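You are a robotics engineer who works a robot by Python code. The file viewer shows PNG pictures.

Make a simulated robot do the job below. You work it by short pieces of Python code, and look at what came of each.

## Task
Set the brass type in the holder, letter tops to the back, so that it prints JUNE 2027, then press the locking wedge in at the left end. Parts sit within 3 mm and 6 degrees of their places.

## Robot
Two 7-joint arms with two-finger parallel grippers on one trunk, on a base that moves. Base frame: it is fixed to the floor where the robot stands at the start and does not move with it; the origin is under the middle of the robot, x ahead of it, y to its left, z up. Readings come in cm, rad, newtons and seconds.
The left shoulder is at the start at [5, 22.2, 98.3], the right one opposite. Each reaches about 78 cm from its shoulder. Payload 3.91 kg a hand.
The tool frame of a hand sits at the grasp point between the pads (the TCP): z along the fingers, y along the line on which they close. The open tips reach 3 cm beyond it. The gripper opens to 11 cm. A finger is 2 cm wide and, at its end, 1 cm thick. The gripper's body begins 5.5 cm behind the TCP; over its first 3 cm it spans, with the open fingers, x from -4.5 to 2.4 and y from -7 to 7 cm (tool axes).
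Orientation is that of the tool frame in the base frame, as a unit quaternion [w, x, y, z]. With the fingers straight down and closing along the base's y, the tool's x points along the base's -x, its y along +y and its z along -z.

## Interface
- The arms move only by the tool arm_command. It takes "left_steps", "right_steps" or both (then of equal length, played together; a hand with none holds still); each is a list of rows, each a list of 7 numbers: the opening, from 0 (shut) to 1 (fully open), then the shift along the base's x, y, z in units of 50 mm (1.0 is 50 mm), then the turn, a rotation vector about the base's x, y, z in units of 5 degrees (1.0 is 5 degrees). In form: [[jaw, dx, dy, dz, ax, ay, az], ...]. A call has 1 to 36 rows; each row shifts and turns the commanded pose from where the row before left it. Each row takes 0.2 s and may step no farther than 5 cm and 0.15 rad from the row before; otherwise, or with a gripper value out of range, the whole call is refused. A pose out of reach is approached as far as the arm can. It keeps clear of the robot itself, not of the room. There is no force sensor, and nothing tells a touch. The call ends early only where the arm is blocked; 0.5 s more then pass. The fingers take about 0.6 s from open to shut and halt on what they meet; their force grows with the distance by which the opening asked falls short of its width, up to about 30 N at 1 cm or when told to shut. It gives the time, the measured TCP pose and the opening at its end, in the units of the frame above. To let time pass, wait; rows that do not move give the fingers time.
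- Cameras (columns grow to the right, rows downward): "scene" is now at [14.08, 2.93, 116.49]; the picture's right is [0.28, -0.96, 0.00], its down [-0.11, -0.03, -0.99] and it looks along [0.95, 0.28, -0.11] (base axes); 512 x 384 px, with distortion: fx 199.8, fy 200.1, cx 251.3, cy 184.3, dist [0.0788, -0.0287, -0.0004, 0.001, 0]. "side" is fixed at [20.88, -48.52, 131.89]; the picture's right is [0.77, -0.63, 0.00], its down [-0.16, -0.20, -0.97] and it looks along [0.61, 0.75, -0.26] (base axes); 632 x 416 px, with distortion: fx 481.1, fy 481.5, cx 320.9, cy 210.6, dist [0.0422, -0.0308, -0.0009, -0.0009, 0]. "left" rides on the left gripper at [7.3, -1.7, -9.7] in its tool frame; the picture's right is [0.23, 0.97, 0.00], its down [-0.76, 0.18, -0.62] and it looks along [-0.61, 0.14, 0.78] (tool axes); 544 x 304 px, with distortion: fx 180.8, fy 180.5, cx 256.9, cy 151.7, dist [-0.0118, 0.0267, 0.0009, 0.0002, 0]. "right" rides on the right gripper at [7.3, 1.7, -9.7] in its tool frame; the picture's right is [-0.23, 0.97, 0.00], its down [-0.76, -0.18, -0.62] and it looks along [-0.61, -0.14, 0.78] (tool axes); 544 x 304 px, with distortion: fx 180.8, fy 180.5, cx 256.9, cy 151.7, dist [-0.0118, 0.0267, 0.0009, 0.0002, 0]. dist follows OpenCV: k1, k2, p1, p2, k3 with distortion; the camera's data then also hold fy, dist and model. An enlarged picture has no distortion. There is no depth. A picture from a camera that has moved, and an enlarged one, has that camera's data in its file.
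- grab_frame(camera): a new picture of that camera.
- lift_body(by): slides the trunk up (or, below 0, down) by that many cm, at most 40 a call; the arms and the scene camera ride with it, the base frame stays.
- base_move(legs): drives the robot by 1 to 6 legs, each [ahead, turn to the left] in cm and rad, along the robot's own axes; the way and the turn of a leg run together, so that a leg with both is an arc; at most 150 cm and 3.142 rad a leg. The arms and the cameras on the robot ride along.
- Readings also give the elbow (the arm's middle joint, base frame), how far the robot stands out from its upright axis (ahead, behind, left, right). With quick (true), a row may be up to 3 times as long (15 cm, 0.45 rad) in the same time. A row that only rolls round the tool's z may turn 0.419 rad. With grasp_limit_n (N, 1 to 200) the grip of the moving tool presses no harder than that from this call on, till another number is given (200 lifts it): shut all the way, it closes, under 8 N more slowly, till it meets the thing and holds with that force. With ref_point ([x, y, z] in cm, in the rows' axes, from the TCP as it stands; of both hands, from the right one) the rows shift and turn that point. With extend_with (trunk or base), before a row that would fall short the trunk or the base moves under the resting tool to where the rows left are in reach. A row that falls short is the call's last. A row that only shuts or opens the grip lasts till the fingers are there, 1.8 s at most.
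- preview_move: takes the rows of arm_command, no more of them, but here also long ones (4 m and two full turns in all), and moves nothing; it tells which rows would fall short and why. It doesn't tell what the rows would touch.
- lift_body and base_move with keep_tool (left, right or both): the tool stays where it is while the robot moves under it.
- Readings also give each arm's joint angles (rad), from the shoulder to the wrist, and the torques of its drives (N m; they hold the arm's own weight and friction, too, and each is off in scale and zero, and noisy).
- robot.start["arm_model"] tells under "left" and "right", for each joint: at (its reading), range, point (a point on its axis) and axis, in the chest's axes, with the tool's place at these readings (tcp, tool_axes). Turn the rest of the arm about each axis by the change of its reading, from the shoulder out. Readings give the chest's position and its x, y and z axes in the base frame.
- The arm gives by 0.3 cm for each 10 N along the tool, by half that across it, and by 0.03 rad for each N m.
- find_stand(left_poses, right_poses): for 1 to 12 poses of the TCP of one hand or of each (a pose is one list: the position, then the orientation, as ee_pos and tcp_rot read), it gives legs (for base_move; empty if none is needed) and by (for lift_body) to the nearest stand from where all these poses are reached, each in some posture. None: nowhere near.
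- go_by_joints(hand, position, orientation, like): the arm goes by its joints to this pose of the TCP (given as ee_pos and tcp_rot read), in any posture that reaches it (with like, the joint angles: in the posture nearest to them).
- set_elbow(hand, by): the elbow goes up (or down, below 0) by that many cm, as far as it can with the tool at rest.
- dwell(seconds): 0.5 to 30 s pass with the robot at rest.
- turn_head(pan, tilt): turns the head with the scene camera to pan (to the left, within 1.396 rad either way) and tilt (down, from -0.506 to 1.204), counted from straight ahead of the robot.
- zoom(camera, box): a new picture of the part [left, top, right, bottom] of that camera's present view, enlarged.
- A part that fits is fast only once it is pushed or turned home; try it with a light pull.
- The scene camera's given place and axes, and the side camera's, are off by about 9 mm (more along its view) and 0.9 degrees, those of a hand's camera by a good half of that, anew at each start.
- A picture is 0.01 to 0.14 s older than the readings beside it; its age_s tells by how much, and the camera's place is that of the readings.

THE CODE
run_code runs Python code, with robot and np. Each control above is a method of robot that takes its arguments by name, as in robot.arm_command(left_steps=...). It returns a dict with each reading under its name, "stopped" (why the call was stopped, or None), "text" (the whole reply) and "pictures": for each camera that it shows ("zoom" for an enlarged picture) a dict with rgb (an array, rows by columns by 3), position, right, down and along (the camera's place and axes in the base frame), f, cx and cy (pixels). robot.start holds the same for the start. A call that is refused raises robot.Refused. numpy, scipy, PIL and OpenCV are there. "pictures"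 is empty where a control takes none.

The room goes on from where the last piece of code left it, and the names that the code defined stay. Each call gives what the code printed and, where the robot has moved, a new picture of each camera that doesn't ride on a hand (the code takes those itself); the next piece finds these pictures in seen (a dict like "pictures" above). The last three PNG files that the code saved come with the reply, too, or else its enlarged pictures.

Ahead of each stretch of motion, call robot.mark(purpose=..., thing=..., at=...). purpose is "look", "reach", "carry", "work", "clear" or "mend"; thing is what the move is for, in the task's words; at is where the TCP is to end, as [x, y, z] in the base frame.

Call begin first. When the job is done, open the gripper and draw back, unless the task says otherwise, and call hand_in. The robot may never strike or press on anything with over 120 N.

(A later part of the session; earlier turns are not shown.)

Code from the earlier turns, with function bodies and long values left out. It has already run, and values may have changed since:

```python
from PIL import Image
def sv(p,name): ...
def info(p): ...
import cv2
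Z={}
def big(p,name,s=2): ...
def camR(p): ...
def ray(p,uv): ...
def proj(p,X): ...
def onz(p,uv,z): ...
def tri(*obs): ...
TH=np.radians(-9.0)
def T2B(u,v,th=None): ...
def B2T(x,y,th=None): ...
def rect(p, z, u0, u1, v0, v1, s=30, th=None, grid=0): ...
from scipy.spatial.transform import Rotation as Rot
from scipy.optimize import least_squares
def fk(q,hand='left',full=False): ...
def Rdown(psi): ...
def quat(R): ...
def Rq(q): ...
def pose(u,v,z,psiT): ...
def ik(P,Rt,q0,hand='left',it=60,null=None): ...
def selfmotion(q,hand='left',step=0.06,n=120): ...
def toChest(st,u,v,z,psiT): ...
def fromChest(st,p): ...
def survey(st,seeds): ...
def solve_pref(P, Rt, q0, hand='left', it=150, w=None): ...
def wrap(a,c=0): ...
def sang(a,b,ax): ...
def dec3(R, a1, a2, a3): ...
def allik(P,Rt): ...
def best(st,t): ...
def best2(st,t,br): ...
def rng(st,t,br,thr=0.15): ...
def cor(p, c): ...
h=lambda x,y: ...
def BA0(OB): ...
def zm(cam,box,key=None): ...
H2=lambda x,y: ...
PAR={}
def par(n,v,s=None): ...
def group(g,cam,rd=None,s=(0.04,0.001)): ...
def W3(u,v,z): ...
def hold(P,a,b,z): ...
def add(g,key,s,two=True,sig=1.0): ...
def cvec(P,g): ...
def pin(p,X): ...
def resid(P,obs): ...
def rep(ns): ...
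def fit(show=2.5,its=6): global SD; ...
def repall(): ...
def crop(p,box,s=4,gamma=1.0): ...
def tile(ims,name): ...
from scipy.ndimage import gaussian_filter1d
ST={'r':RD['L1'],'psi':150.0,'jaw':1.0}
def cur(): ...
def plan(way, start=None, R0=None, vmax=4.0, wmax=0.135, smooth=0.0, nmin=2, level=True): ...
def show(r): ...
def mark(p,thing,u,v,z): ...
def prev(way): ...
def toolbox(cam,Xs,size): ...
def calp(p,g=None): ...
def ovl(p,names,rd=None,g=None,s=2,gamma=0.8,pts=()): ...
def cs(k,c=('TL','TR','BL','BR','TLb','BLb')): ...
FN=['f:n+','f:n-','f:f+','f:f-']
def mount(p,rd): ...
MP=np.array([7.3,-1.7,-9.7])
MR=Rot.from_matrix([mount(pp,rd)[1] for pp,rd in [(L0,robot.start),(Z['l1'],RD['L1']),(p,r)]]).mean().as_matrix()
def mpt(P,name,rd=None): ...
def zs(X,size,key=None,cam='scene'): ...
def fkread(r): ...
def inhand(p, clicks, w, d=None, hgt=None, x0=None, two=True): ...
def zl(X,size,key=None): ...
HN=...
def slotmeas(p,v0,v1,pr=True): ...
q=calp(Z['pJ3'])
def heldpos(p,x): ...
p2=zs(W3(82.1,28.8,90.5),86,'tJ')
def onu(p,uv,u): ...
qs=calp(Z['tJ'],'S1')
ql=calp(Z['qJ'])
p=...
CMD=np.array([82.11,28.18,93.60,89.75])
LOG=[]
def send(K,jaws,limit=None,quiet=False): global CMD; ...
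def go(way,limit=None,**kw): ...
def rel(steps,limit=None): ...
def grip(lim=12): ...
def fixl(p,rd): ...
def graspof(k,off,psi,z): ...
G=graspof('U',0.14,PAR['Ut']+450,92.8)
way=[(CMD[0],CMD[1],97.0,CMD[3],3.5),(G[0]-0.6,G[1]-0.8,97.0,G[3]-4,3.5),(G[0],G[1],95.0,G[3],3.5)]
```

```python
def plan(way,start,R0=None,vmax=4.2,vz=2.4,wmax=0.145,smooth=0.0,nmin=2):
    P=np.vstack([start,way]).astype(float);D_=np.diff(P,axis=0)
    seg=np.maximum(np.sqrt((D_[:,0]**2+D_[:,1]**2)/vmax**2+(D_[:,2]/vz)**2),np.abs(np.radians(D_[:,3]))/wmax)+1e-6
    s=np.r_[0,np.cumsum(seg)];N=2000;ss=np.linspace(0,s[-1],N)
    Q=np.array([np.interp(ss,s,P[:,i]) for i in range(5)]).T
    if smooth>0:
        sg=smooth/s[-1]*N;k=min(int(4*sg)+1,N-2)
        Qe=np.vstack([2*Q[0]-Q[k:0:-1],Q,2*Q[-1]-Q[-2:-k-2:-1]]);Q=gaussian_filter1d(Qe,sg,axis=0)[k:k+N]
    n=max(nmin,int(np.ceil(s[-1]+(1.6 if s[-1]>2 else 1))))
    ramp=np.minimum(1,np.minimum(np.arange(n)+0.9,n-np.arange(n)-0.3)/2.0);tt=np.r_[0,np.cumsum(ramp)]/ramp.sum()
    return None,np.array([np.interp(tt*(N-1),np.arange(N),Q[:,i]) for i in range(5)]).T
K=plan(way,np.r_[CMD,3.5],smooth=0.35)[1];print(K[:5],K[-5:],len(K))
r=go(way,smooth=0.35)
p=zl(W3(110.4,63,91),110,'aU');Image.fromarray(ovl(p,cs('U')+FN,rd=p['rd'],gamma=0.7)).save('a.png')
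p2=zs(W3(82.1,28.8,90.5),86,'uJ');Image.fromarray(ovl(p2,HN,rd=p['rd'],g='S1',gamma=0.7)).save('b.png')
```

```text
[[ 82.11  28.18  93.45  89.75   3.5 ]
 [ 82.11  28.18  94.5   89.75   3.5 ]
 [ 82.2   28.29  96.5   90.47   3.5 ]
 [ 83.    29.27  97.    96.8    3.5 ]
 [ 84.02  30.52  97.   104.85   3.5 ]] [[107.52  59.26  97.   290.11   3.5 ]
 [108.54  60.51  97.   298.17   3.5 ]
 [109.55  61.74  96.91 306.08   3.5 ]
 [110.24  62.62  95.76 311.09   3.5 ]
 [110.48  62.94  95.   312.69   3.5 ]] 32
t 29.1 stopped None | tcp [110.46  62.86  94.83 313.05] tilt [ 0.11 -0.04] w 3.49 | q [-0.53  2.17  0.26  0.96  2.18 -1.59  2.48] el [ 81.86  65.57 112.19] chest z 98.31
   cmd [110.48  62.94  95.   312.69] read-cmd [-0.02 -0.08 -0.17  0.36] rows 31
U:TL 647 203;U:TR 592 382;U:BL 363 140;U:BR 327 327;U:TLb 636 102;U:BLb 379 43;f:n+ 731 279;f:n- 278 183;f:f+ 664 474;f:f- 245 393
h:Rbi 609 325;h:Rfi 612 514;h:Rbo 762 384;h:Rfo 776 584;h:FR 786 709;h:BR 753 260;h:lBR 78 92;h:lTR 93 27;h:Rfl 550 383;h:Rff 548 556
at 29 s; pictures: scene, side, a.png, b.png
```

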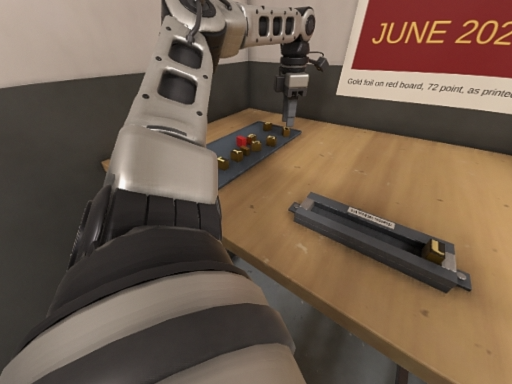

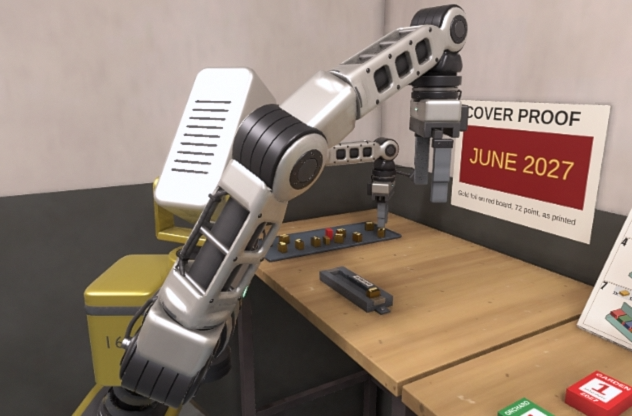

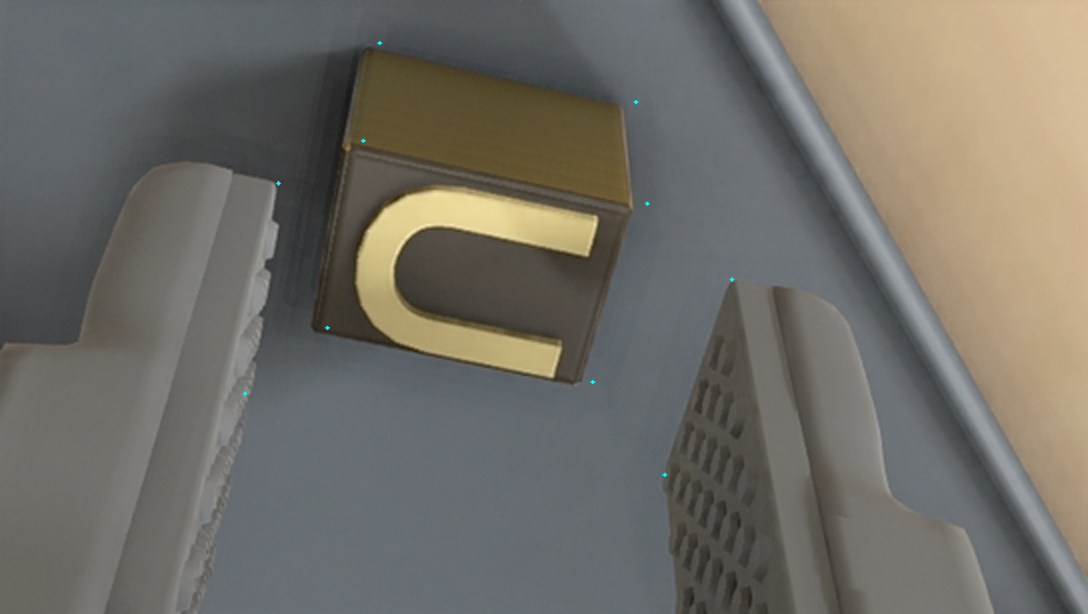

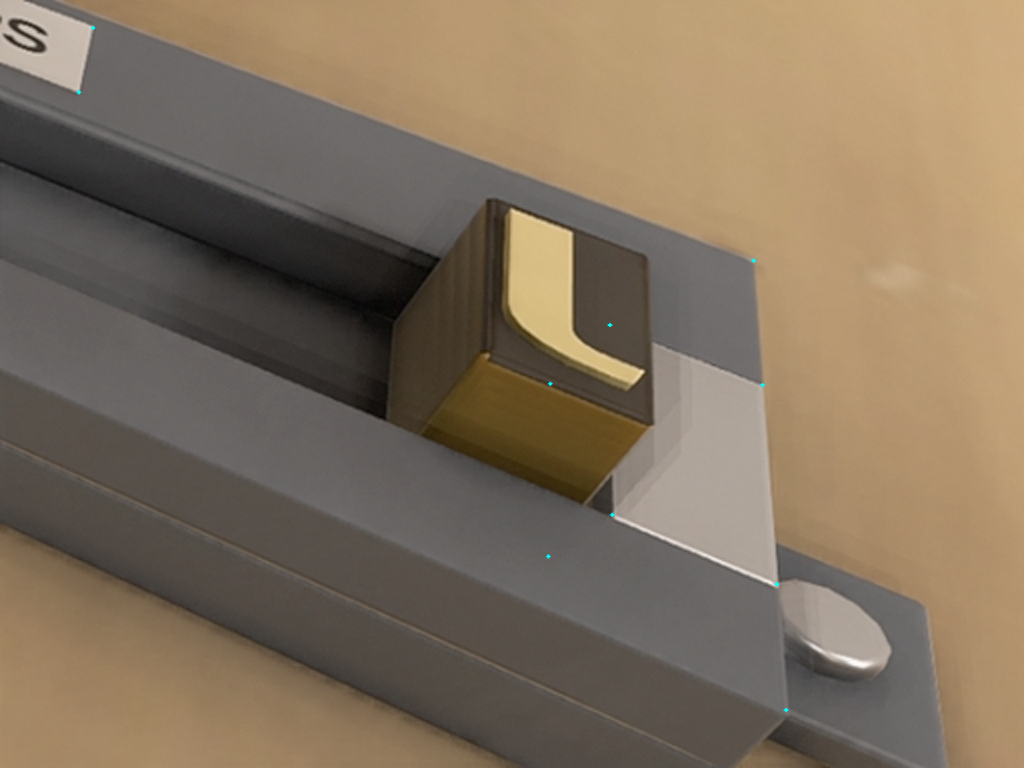

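```python
def loc(p,clicks,zt,zb,g=None,t0=0,freez=True):
    q=calp(p,g);ob=[(it.split()[0],np.array(H2(*map(float,it.split()[1:])))) for it in clicks.split(';') if it.strip()]
    def pt(x,c):
        o=T2B(x[4]/2*(1 if c[0]=='T' else -1),x[3]/2*(1 if c[1]=='L' else -1),np.radians(x[2]));return W3(x[0]+o[0],x[1]+o[1],x[5]+(zb if c.endswith('b') else zt))
    X=np.mean([onz(q,uv,zt) for c,uv in ob if len(c)==2],0)
    f=lambda x:np.r_[np.concatenate([(pin(q,pt(x,c))-uv)/0.8 for c,uv in ob]),x[5]/(0.05 if freez else 0.001),(x[4]-2.48)/0.05]
    s=least_squares(f,np.r_[B2T(*X[:2]),t0,1.5,2.5,0])
    print('u %.3f v %.3f t %.2f w %.3f d %.3f dz %.3f'%tuple(s.x),'res',np.round(s.fun[:-2],1));return s.x
x=loc(Z['uJ'],'TL 488 198;TR 648 255;BL 484 356;BR 653 424;TLb 392 322',91.33,89.24,'S1');print('J faces',x[1]-x[3]/2,x[1]+x[3]/2)
xU=loc(Z['aU'],'TL 633 208;TR 580 384;BL 343 146;BR 311 330;TLb 622 105;BLb 363 46',90.59,88.5,t0=-137)
print(PAR['Uu'],PAR['Uv'],PAR['Ut'])
```

```text
u 82.066 v 28.230 t 0.30 w 1.356 d 2.466 dz 0.010 res [-0.8 -0.9 -1.   0.9 -0.4 -0.   0.6  0.1  1.6 -0.1]
J faces 27.55210920469229 28.907668919419738
u 110.434 v 63.171 t -137.04 w 1.832 d 2.501 dz 0.017 res [-0.4 -0.5  0.1 -0.   0.7 -0.7 -0.2  0.   0.3  0.4 -0.5  0.7]
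110.38130855917375 63.043226172832306 -137.30935726209302
at 29 s; pictures: none, as the robot has not moved
```

```python
def gpose(x,off,z,turn=0):
    o=T2B(0,off,np.radians(x[2]));psi=x[2]+90;psi=CMD[3]+(psi-CMD[3]+180)%360-180
    return np.array([x[0]+o[0],x[1]+o[1],z,psi])
def descend(G,jaw=3.5):
    d=G-CMD
    return send([CMD+d*[.7,.7,.25,.7],CMD+d*[1,1,.62,1],CMD+d*[1,1,.88,1],G],[jaw]*4)
G=gpose(xU,0.14,92.8);descend(G);r=grip()
p=zl(W3(*G[:2],90.3),91,'gU');Image.fromarray(ovl(p,FN,rd=p['rd'],gamma=0.7)).save('a.png')
```

```text
t 30.3 stopped None | tcp [110.31  62.81  92.84 313.05] tilt [ 0.11 -0.04] w 3.49 | q [-0.53  2.13  0.25  1.01  2.16 -1.55  2.5 ] el [ 81.89  66.76 111.5 ] chest z 98.31
   cmd [110.53  63.07  92.8  312.96] read-cmd [-0.22 -0.26  0.04  0.09] rows 4
t 31.1 stopped None | tcp [110.3   62.8   92.85 313.05] tilt [ 0.11 -0.04] w 2.48 | q [-0.53  2.13  0.25  1.01  2.16 -1.55  2.5 ] el [ 81.89  66.76 111.5 ] chest z 98.31
   cmd [110.53  63.07  92.8  312.96] read-cmd [-0.23 -0.27  0.05  0.09] rows 1
f:n+ 727 186;f:n- 332 102;f:f+ 651 424;f:f- 285 354
at 31 s; pictures: scene, side, a.png
```

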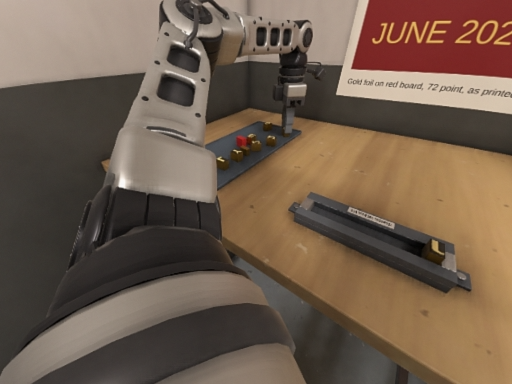

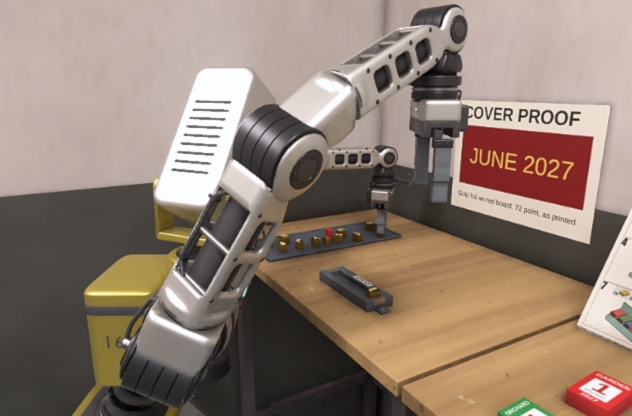

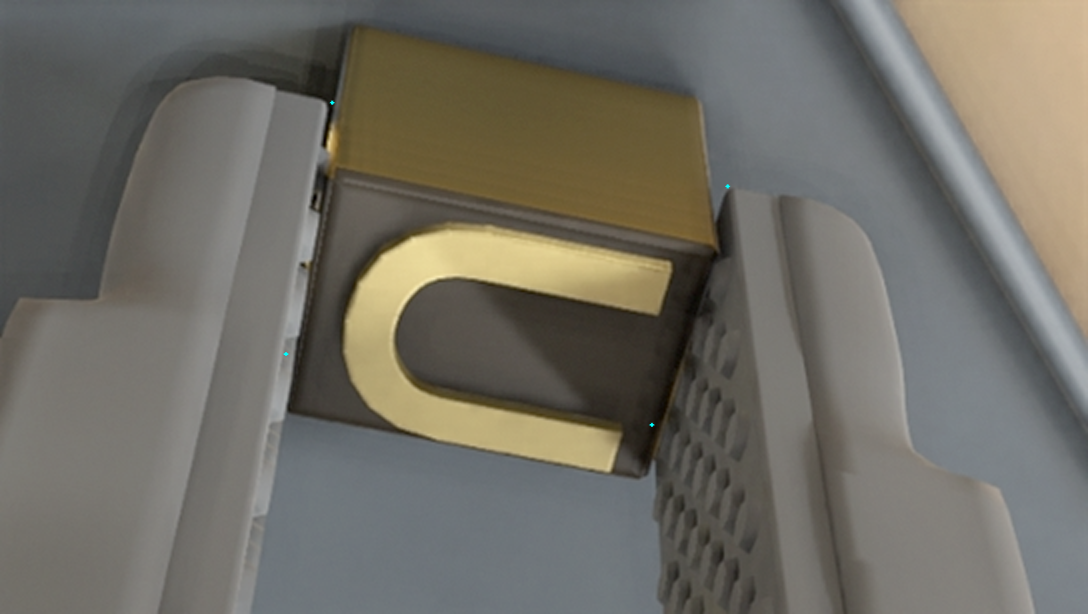

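```python
def held(p,clicks,zt=90.59,zb=88.5):
    x=loc(p,clicks,zt,zb,t0=CMD[3]-90);T=p['rd']['left_ee_pos'];h_=p['Rt'].T@(W3(x[0],x[1],zt+x[5])-T)
    print('in tool frame',h_,'yaw',x[2]+90-CMD[3],'right face x',h_[0]-x[3]/2-0.015);return h_,x[3]+0.03
hU,wU=held(Z['gU'],'TL 718 248;TR 645 478;BL 330 167;BR 287 410;TLb 700 98;BLb 353 26')
SU=lambda v:82.13+0.0015*(v-28)
def carry(name,vright,h_,w,zg,gap=0.3,zc=97.4,dz=2.2):
    # vright: left face of the neighbour; the tool's x is +v when placing
    v=vright+gap+w/2-h_[0];u=SU(v)-h_[1]
    mark('carry','type %s into the holder'%name,u,v-gap,zg+0.76)
    d=np.array([CMD[0]-u,CMD[1]-v]);d/=np.linalg.norm(d);dp=np.clip(CMD[3]-89.85,-3,3)
    return go([(CMD[0],CMD[1],zc,CMD[3],0),(u+0.4*d[0],v+0.8*d[1],zc,89.85+dp,0),(u,v,zg+dz,89.85,0)],smooth=0.35)
r=carry('U',28.92,hU,wU,92.8,gap=0.35)
def lookplace(tag,v):
    p=zl(W3(82.1,v+1.2,90.8),160,'p'+tag);Image.fromarray(ovl(p,HN,rd=p['rd'],gamma=0.6)).save('a.png')
    p2=zs(W3(82.1,v,91.2),86,'s'+tag);Image.fromarray(ovl(p2,HN,rd=p['rd'],g='S1',gamma=0.7)).save('b.png')
    f_,b_=slotmeas(p,v+1.3,v+4.5);print('slot u',np.polyval(f_+b_,v)/2-0.225,'width',np.polyval(b_-f_,v+2),'yaw',-np.degrees(f_[0]+b_[0])/2)
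lookplace('U',CMD[1])
```

```text
u 110.531 v 63.086 t 223.19 w 1.827 d 2.462 dz -0.043 res [-0.2  0.4  0.3 -0.4 -0.2  1.7 -0.8  0.3  0.1 -0.5  0.8 -1.7]
in tool frame [-0.02 -0.01  2.25] yaw 0.2338769224042494 right face x -0.9453911968917107
t 37.9 stopped None | tcp [82.14 30.17 95.02 89.83] tilt [-0.17  0.15] w 2.48 | q [-0.61  2.42  1.03  2.07  2.25 -1.43  0.05] el [ 82.15  58.63 116.9 ] chest z 98.25
   cmd [82.15 30.22 95.   89.85] read-cmd [-0.01 -0.04  0.02 -0.02] rows 32
h:Rbi 540 578;h:Rfi 350 542;h:Rfo 337 611;h:FR 231 592;h:lBR 671 259;h:lTR 771 283;h:Rfl 534 533;h:Rff 366 500
h:Rbi 750 440;h:Rfi 753 631;h:Rbo 905 500;h:Rfo 920 702;h:BR 896 374;h:lBR 212 204;h:lTR 226 139;h:Rfl 690 499;h:Rff 688 674
  edge u 79.093 slope 0.00 deg, n 50/50
  edge u 85.452 slope -0.12 deg, n 62/62
slot u 82.0502303613127 width 6.360321320538183 yaw 0.05537321709468682
at 38 s; pictures: scene, side, a.png, b.png
```

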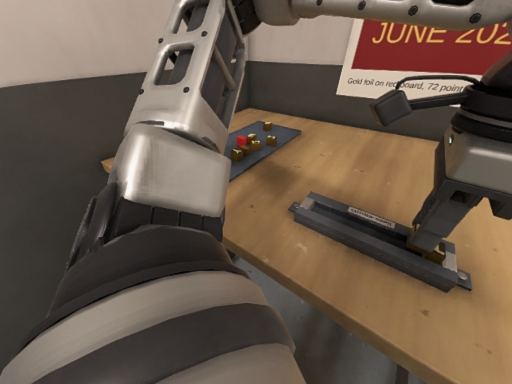

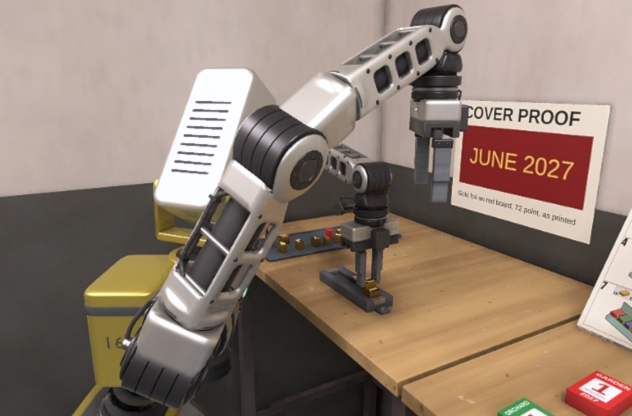

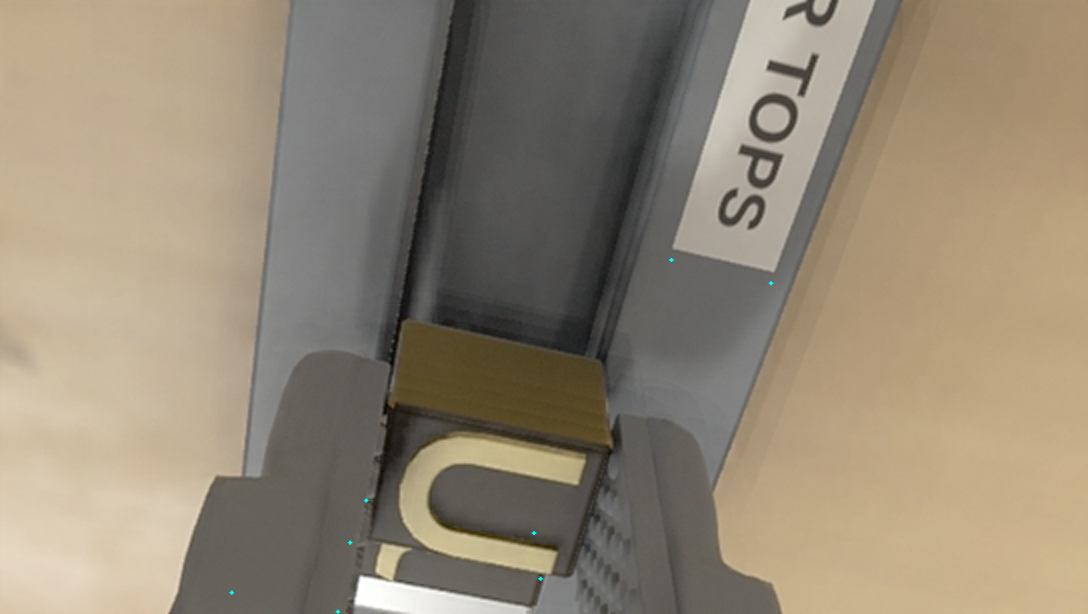

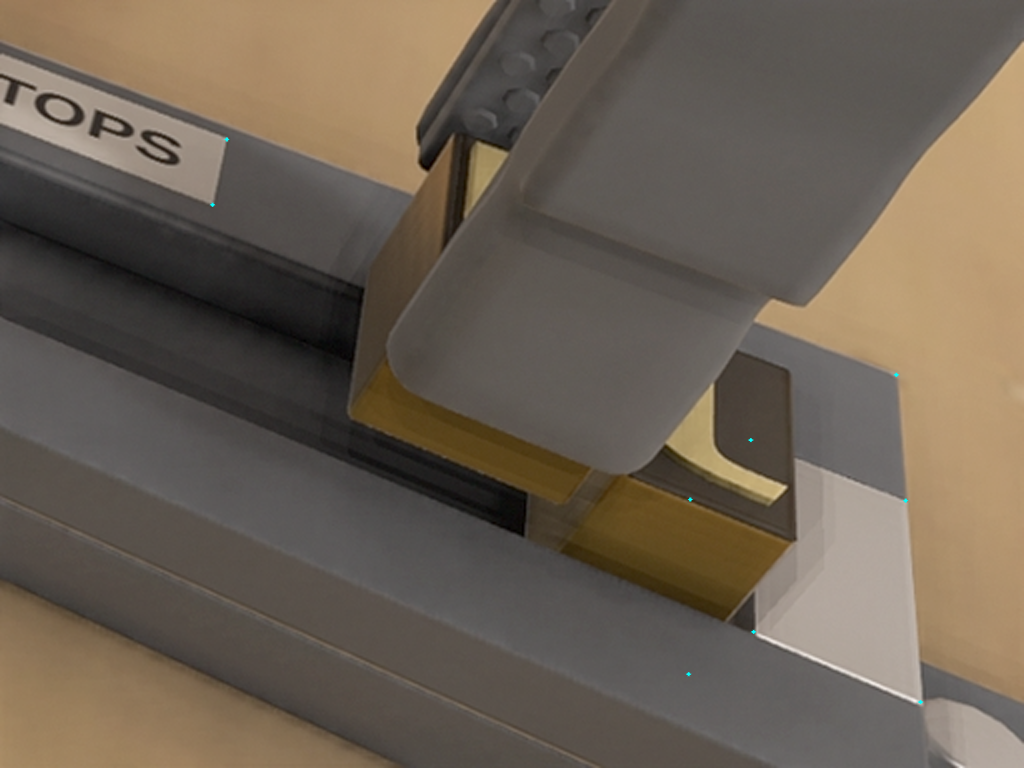

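```python
def chk(tag,vm,hand,scene,h_=None):
    # hand: pixels of the bottom left edge (front, back); scene: named corners
    p=Z['p'+tag];ql=calp(p);qs=calp(Z['s'+tag],'S1')
    f_,b_=slotmeas(p,vm+1.3,vm+4.5,False);su=np.polyval(f_+b_,vm)/2-0.225;wd=np.polyval(b_-f_,vm+2)
    dzc=(ql['position'][2]-PAR['hz'])*(6.38/wd-1)
    uM=82.11+0.0037*(vm-35.49)
    A_=onu(qs,H2(*scene['FLb']),uM-1.24+0.0);z=A_[2]
    for it in range(3):
        a,b=[B2T(*onz(ql,H2(*uv),z-dzc*0.5)[:2]) for uv in hand];du=(a[0]+b[0])/2-su
        A_=onu(qs,H2(*scene['FLb']),uM+du-1.24);z=A_[2]
    print('slot u %.3f; sort edge'%su,a,b,'off centre %.3f'%du,'dzc %.2f'%dzc)
    for k,uv in scene.items():print('  ',k,onu(qs,H2(*uv),uM+du+(1.24 if k[0]=='B' else -1.24)))
    return du
chk('U',30.2,[(405,319),(602,360)],dict(FLb=(348,413),FRb=(565,505),BLt=(455,134),BLb=(370,268)))
print('J now',onu(calp(Z['sU'],'S1'),H2(628,474),82.07-1.23),onu(calp(Z['sU'],'S1'),H2(795,541),82.07-1.23))
```

```text
slot u 82.050; sort edge [80.89 31.09] [83.36 31.1 ] off centre 0.076 dzc 0.04
   FLb [80.93 30.95 90.6 ]
   FRb [80.93 29.07 90.56]
   BLt [83.41 30.93 92.64]
   BLb [83.41 30.92 90.55]
J now [80.84 28.85 91.32] [80.84 27.54 91.32]
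at 38 s; pictures: none, as the robot has not moved
```

```python
def setin(du,dz,slide,dv=0.05):
    return rel([(du,dv,-0.15*dz),(0,0,-0.3*dz),(0,0,-0.3*dz),(0,0,-0.2*dz),(0,-(slide+dv)*0.55,-0.05*dz),(0,-(slide+dv)*0.45,0)])
r=setin(-0.08,1.36,0.22)
def lookset(tag,v):
    p=zl(W3(82.1,v+0.5,90.8),130,'q'+tag);p2=zs(W3(82.1,v,90.8),86,'t'+tag)
    Image.fromarray(ovl(p,HN,rd=p['rd'],gamma=0.6)).save('a.png');Image.fromarray(ovl(p2,HN,rd=p['rd'],g='S1',gamma=0.7)).save('b.png')
lookset('U',CMD[1])
```

```text
t 39.4 stopped None | tcp [82.02 29.93 93.66 89.92] tilt [-0.03  0.32] w 2.48 | q [-0.65  2.42  1.03  2.09  2.22 -1.4   0.08] el [ 82.66  58.41 116.37] chest z 98.37
   cmd [82.07 30.   93.64 89.85] read-cmd [-0.05 -0.07  0.02  0.07] rows 6
h:Rbi 560 582;h:Rfi 308 536;h:FR 152 600;h:lBR 738 169;h:lTR 871 200;h:Rfl 550 520;h:Rff 330 478
h:Rbi 734 404;h:Rfi 736 596;h:Rbo 888 465;h:Rfo 903 666;h:BR 879 338;h:lBR 198 168;h:lTR 212 103;h:Rfl 674 463;h:Rff 672 638
at 39 s; pictures: scene, side, a.png, b.png
```

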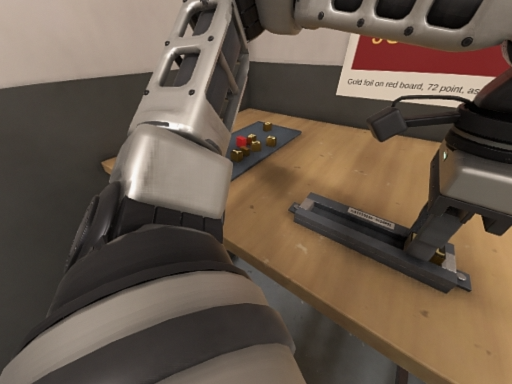

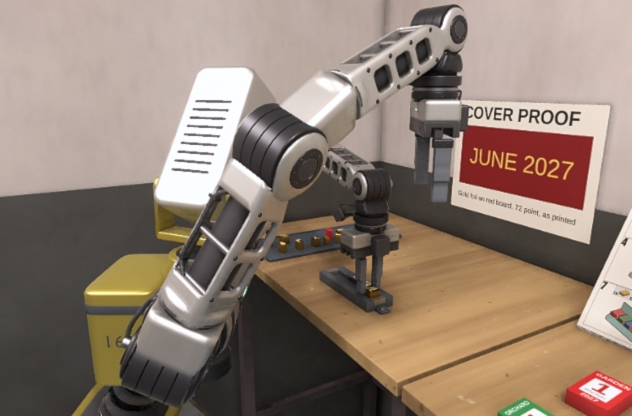

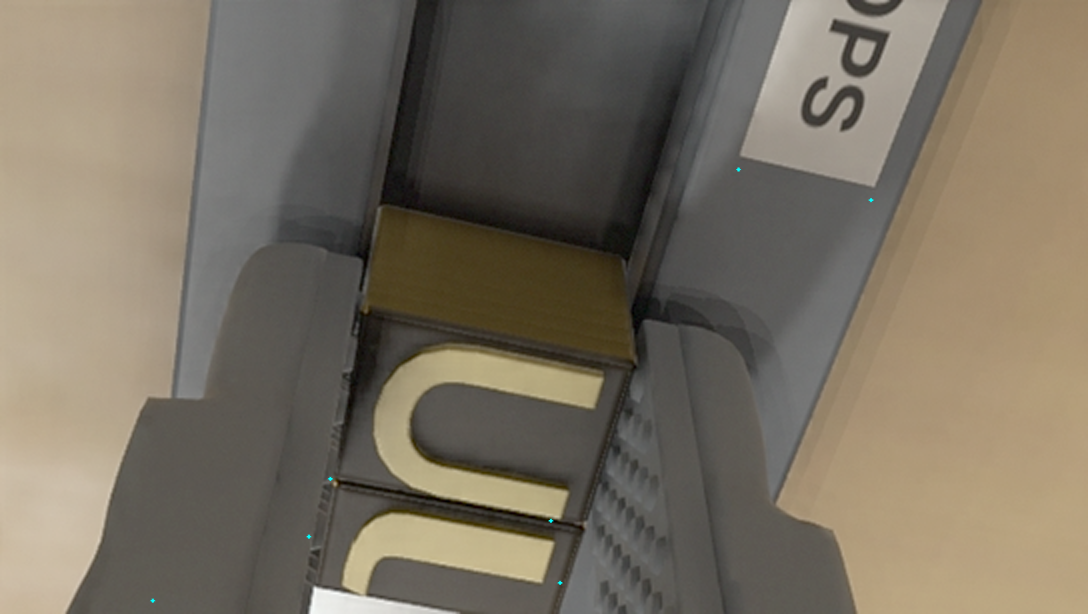

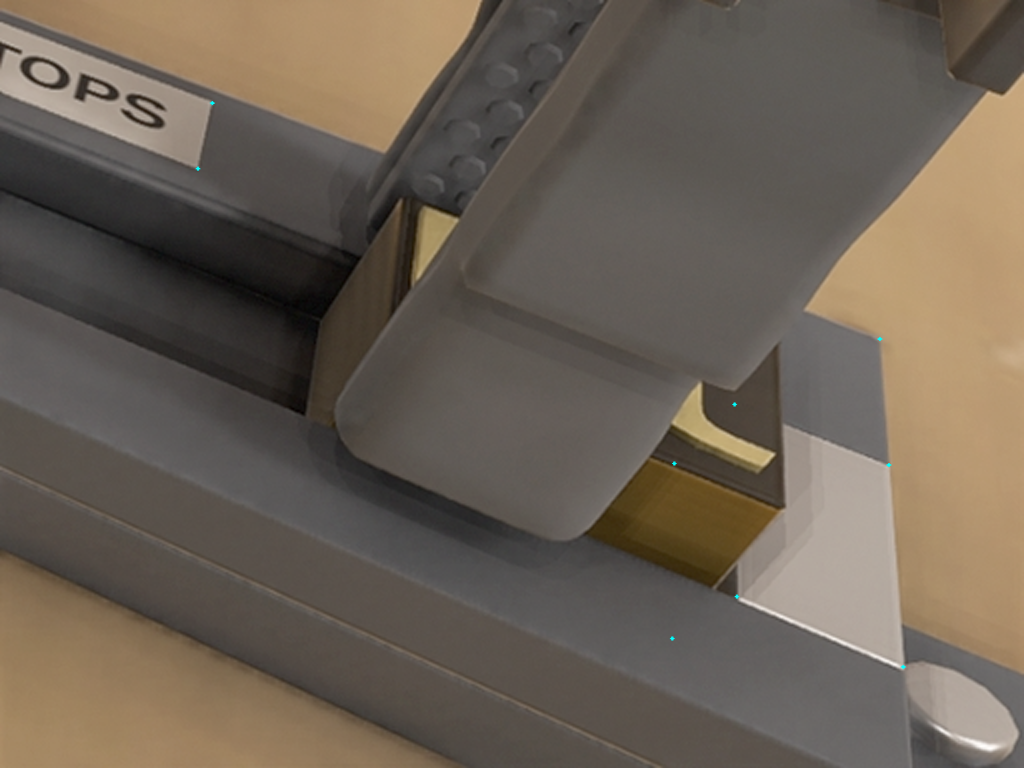

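```python
def rectsort(p,k,g=None,zg=0.13,s=130,x=None):
    q=calp(p,g);u,v,t=(PAR[k+'u'],PAR[k+'v'],PAR[k+'t']) if x is None else x[:3]
    th=TH+np.radians(t);c=B2T(*T2B(u,v),th);w=PAR[k+'w']
    im=rect(q,PAR['sz']+zg,c[0]-1.6,c[0]+1.6,c[1]-1.3,c[1]+1.3,s,th=th).copy()
    cv2.rectangle(im,(int((1.3-w/2)*s),int((1.6-1.24)*s)),(int((1.3+w/2)*s),int((1.6+1.24)*s)),(0,255,255),1)
    m=(im[...,0]>170)&(im[...,1]>150)&(im[...,2].astype(int)<im[...,0]-20);ys,xs=np.nonzero(m)
    if len(ys):print(k,'glyph t-range %.2f %.2f'%(1.6-np.percentile(ys,0.3)/s,1.6-np.percentile(ys,99.7)/s),'l-range %.2f %.2f'%(1.3-np.percentile(xs,0.3)/s,1.3-np.percentile(xs,99.7)/s))
    return im
tile([rectsort(Z['lJU'],'U','LJ'),rectsort(Z['lJ0'],'0','LJ'),rectsort(Z['lJE'],'E','LJ'),rectsort(Z['lJ'],'J','LJ')],'a.png')
tile([rectsort(Z['r1'],'N','R0'),rectsort(Z['s1'],'N','D'),rectsort(Z['c1'],'N','S0'),rectsort(Z['l2'],'Y','L1')],'b.png')
```

```text
U glyph t-range 0.98 -0.92 l-range 0.81 -0.78
0 glyph t-range 0.93 -0.94 l-range 0.62 -0.63
E glyph t-range 1.00 -0.95 l-range 0.71 -0.70
J glyph t-range 0.97 -0.95 l-range 0.52 -0.52
Traceback (most recent call last):
  File "code42", line 10, in <module>
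    tile([rectsort(Z['r1'],'N','R0'),rectsort(Z['s1'],'N','D'),rectsort(Z['c1'],'N','S0'),rectsort(Z['l2'],'Y','L1')],'b.png')
          ~~~~~~~~^^^^^^^^^^^^^^^^^^
  File "code42", line 2, in rectsort
    q=calp(p,g);u,v,t=(PAR[k+'u'],PAR[k+'v'],PAR[k+'t']) if x is None else x[:3]
  File "code24", line 8, in calp
    cam=p['cam'];return cor(p,cvec(PAR,g) if g else np.array([PAR[cam+str(i)] for i in range(6)]))
        ~^^^^^^^
KeyError: 'cam'
at 39 s; pictures: a.png
```

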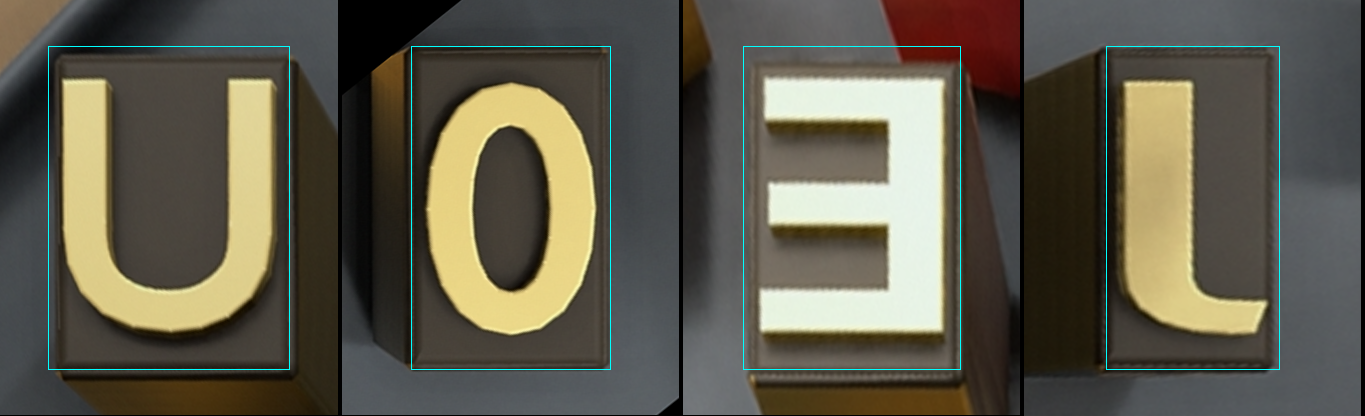

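```python
def prev(way):
    P=np.vstack([CMD,[w[:4] for w in way]]);rows=[]
    for a,b in zip(P[:-1],P[1:]):
        n=int(np.ceil(abs(b[3]-a[3])/60+1e-6));d=(b-a)/n
        rows+=[[0.31,*map(float,np.r_[T2B(*d[:2]),d[2]]/5),0,0,float(d[3]/5)]]*n
    return robot.preview_move(left_steps=rows)['text']
print(prev([(82.07,30,97,89.85),(83,71.3,97,282),(83,71.3,92.8,282),(83,71.3,97.4,282),(82.1,32,97.4,90),(82.1,32,93.5,90)]))
for k,c in(('r1','right'),('s1','side'),('c1','scene')):Z[k]['cam']=c
tile([rectsort(Z['r1'],'N','R0'),rectsort(Z['s1'],'N','D'),rectsort(Z['c1'],'N','S0')],'b.png')
x=onu(calp(Z['tU'],'S1'),H2(403,198),83.33);print('U back-left-top',x,onu(calp(Z['tU'],'S1'),H2(320,319),83.33))
```

```text
every row is in reach
N glyph t-range 0.99 -1.03 l-range 0.82 -0.89
N glyph t-range 0.94 -1.12 l-range 0.85 -0.94
N glyph t-range 0.98 -1.10 l-range 0.82 -0.89
U back-left-top [83.33 30.74 91.29] [83.33 30.78 89.25]
at 39 s; pictures: scene, side, b.png
```

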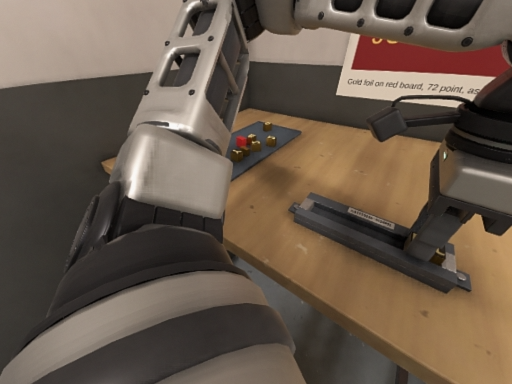

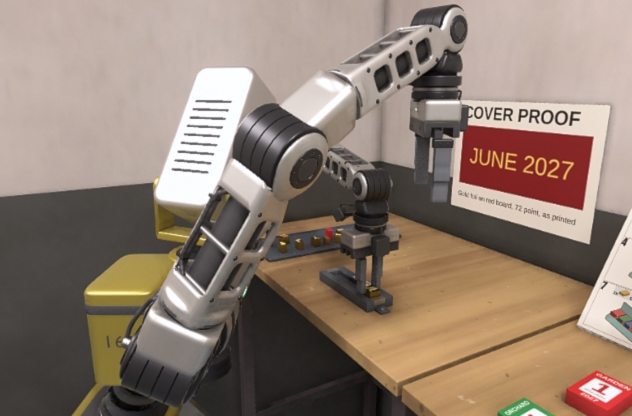

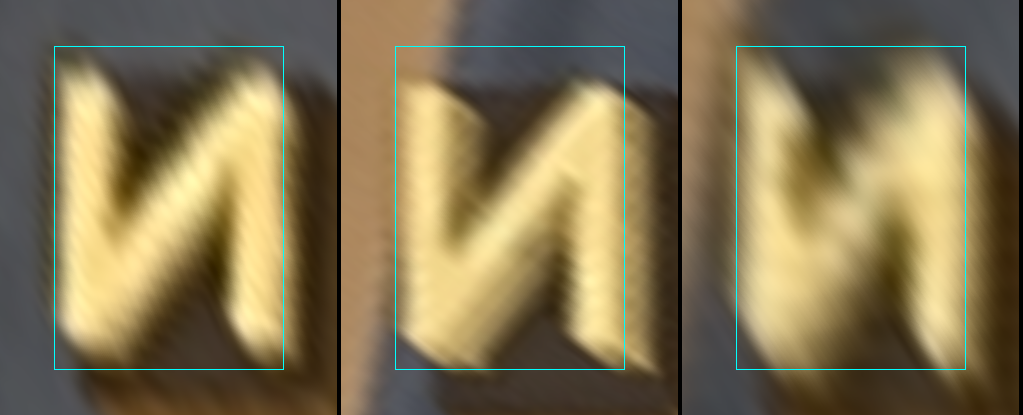

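```python
def release(name,jaw=3.5):
    mark('clear','type '+name,CMD[0],CMD[1],97);return rel([(0,0,0,0,jaw)])
def approach(name,G,jaw=3.5,zp=95.0):
    mark('reach',name if 'wedge' in name else 'type '+name,*G[:3])
    d=np.array([G[0]-CMD[0],G[1]-CMD[1]]);d/=np.linalg.norm(d);dp=np.clip(G[3]-CMD[3],-3,3)
    return go([(CMD[0],CMD[1],97.0,CMD[3],ST['jaw']*11),(G[0]-0.8*d[0],G[1]-0.8*d[1],97.0,G[3]-dp,jaw),(G[0],G[1],zp,G[3],jaw)],smooth=0.35)
def lookpick(k,tag,vline,size=110,more=()):
    p=zl(W3(CMD[0],CMD[1],91),size,'a'+tag);Image.fromarray(ovl(p,cs(k)+FN+list(more),rd=p['rd'],gamma=0.7)).save('a.png')
    p2=zs(W3(82.1,vline,90.5),86,'u'+tag);Image.fromarray(ovl(p2,HN,rd=p['rd'],g='S1',gamma=0.7)).save('b.png')
release('U')
PAR['Nt']+=180
G=graspof('N',0.14,PAR['Nt']+90,92.8);print(G)
approach('N',G);lookpick('N','N',29.5)
```

```text
t 40.0 stopped None | tcp [81.93 29.75 93.79 89.92] tilt [-0.11  0.4 ] w 3.48 | q [-0.65  2.43  1.03  2.09  2.22 -1.4   0.08] el [ 82.44  58.19 116.61] chest z 98.36
   cmd [82.07 30.   93.64 89.85] read-cmd [-0.13 -0.24  0.15  0.07] rows 1
[ 83.09  71.24  92.8  281.95]
t 46.2 stopped None | tcp [ 83.    71.17  95.11 282.24] tilt [ 0.22 -0.29] w 3.48 | q [ 1.05  2.44 -0.9   2.02  2.06 -1.66  2.04] el [ 54.75  76.73 110.02] chest z 98.4
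   cmd [ 83.09  71.24  95.   281.95] read-cmd [-0.09 -0.07  0.11  0.29] rows 27
N:TL 656 228;N:TR 604 398;N:BL 372 166;N:BR 338 344;N:TLb 644 127;N:BLb 389 68;f:n+ 741 299;f:n- 289 203;f:f+ 674 494;f:f- 256 413
h:Rbi 697 358;h:Rfi 699 550;h:Rbo 851 418;h:Rfo 865 620;h:FR 874 748;h:BR 842 293;h:lBR 161 122;h:lTR 175 57;h:Rfl 637 417;h:Rff 634 592
at 46 s; pictures: scene, side, a.png, b.png
```

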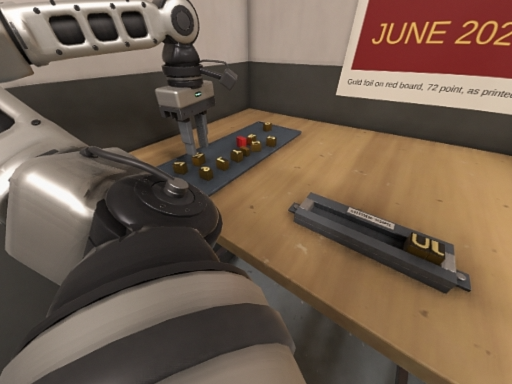

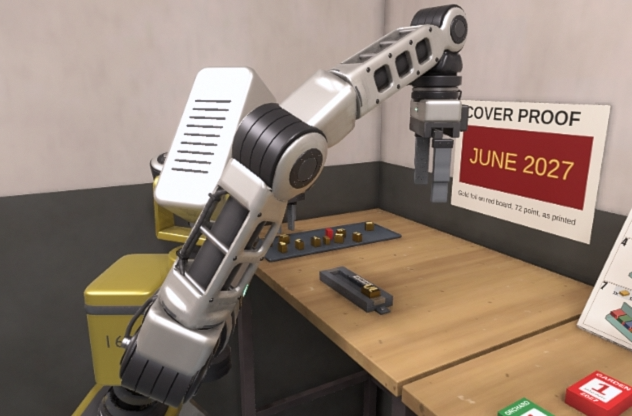

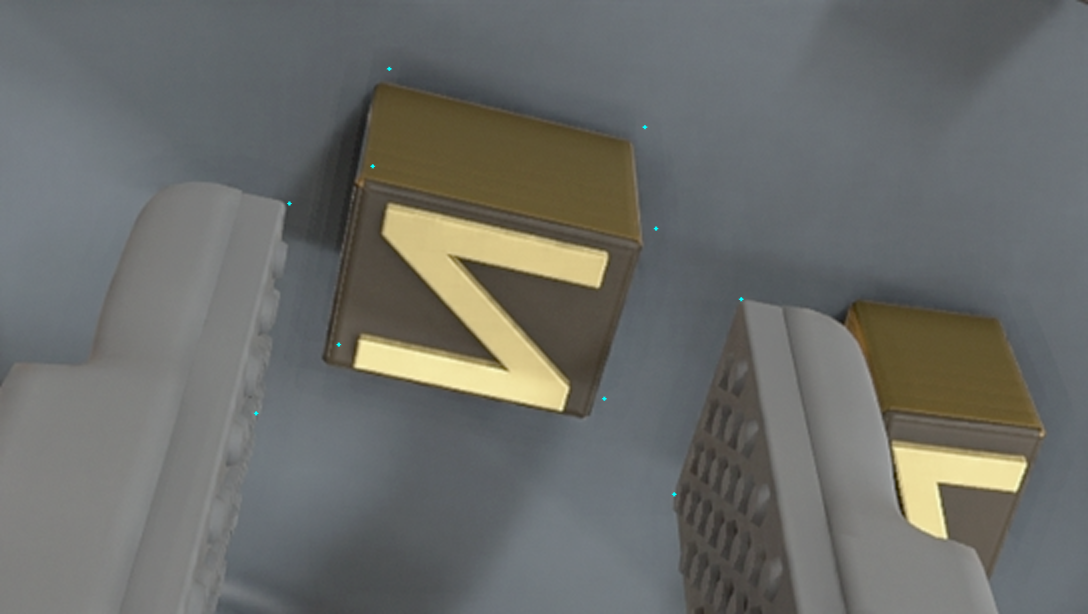

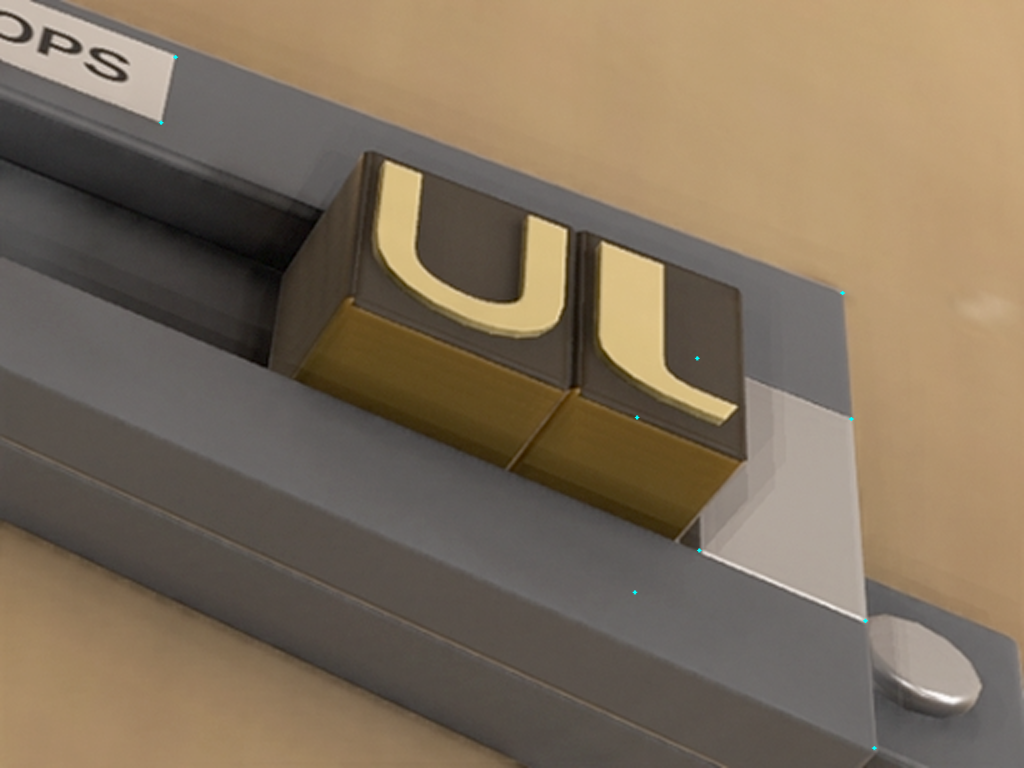

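```python
x=loc(Z['uU'],'TL 366 151;TR 580 234;BL 349 299;BR 570 391;TLb 283 274',91.33,89.24,'S1');print('U faces',x[1]-x[3]/2,x[1]+x[3]/2)
xN=loc(Z['aN'],'TL 642 243;TR 588 419;BL 357 181;BR 322 362;TLb 632 141;BLb 378 83',90.59,88.5,t0=192)
G=gpose(xN,0.2,92.82);print(G)
q=calp(Z['aN'])
for uv in((887,411),(1045,432)):
    X=onz(q,H2(*uv),90.59);print(B2T(*X[:2]),'tool',Rdown(G[3]-9).T@(X-W3(*G[:3])))
```

```text
Traceback (most recent call last):
  File "code45", line 1, in <module>
    x=loc(Z['uU'],'TL 366 151;TR 580 234;BL 349 299;BR 570 391;TLb 283 274',91.33,89.24,'S1');print('U faces',x[1]-x[3]/2,x[1]+x[3]/2)
          ~^^^^^^
KeyError: 'uU'
at 46 s; pictures: none, as the robot has not moved
```

```python
x=loc(Z['uN'],'TL 366 151;TR 580 234;BL 349 299;BR 570 391;TLb 283 274',91.33,89.24,'S1');print('U faces',x[1]-x[3]/2,x[1]+x[3]/2)
xN=loc(Z['aN'],'TL 642 243;TR 588 419;BL 357 181;BR 322 362;TLb 632 141;BLb 378 83',90.59,88.5,t0=192)
G=gpose(xN,0.2,92.82);print(G)
q=calp(Z['aN'])
for uv in((887,411),(1045,432)):
    X=onz(q,H2(*uv),90.59);print(B2T(*X[:2]),'tool',Rdown(G[3]-9).T@(X-W3(*G[:3])))
```

```text
u 82.083 v 29.812 t -0.38 w 1.895 d 2.451 dz -0.008 res [ 0.2 -0.2 -0.8 -1.3 -1.8  0.   1.2  0.1  1.3  1.4]
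U faces 28.86406982225439 30.759324271223907
u 83.106 v 71.596 t 191.59 w 1.836 d 2.485 dz 0.002 res [-0.2  0.5  0.1 -0.6  0.8 -0.5  0.5  0.7  0.   0.5 -1.3 -0.6]
[ 83.15  71.4   92.82 281.59]
[79.23 70.99] tool [-0.39  3.91  2.23]
[77.77 70.56] tool [-0.25  5.43  2.23]
at 46 s; pictures: none, as the robot has not moved
```

```python
def pickcarry(name,tag,G,off,w,vright,jaw=3.5,wmin=2.40,**kw):
    descend(G,jaw);r=grip()
    p=zl(W3(*G[:2],90.3),91,'g'+tag);Image.fromarray(ovl(p,FN,rd=p['rd'],gamma=0.7)).save('c.png')
    if r['stopped'] or not wmin<r['left_gripper_width']<2.56:print('CHECK GRIP');return
    carry(name,vright,np.array([-off,0,0]),w,G[2],gap=0.45,**kw);lookplace(tag,CMD[1])
SU=lambda v:82.07+0.001*(v-30)
pickcarry('N','N',G,0.2,1.87,30.77)
```

```text
t 47.3 stopped None | tcp [ 83.06  71.36  92.86 282.16] tilt [ 0.28 -0.19] w 3.48 | q [ 1.07  2.44 -0.98  2.06  2.02 -1.61  2.04] el [ 54.87  76.8  109.72] chest z 98.4
   cmd [ 83.15  71.4   92.82 281.59] read-cmd [-0.09 -0.04  0.04  0.57] rows 4
t 48.4 stopped None | tcp [ 83.06  71.35  92.86 282.16] tilt [ 0.28 -0.19] w 2.52 | q [ 1.07  2.44 -0.98  2.06  2.02 -1.61  2.04] el [ 54.87  76.8  109.72] chest z 98.4
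   cmd [ 83.15  71.4   92.82 281.59] read-cmd [-0.09 -0.05  0.04  0.57] rows 1
f:n+ 706 163;f:n- 305 77;f:f+ 630 401;f:f- 259 329
t 54.5 stopped None | tcp [81.92 31.93 94.8  89.92] tilt [0.06 0.25] w 2.51 | q [-0.47  2.4   0.89  2.13  2.3  -1.37 -0.01] el [ 80.24  60.26 118.33] chest z 98.34
   cmd [82.07 32.36 95.02 89.85] read-cmd [-0.15 -0.43 -0.22  0.07] rows 28
h:lBR 613 403;h:lTR 705 423;h:Rff 336 601
h:Rbi 984 535;h:Rfi 987 726;h:lBR 449 300;h:lTR 464 235;h:Rfl 924 594;h:Rff 922 768
  edge u 79.228 slope 0.06 deg, n 48/48
  edge u 85.661 slope 0.11 deg, n 16/16
slot u 82.21534930914825 width 6.432848831106198 yaw -0.08497500007488036
at 54 s; pictures: scene, side, c.png, a.png, b.png
```

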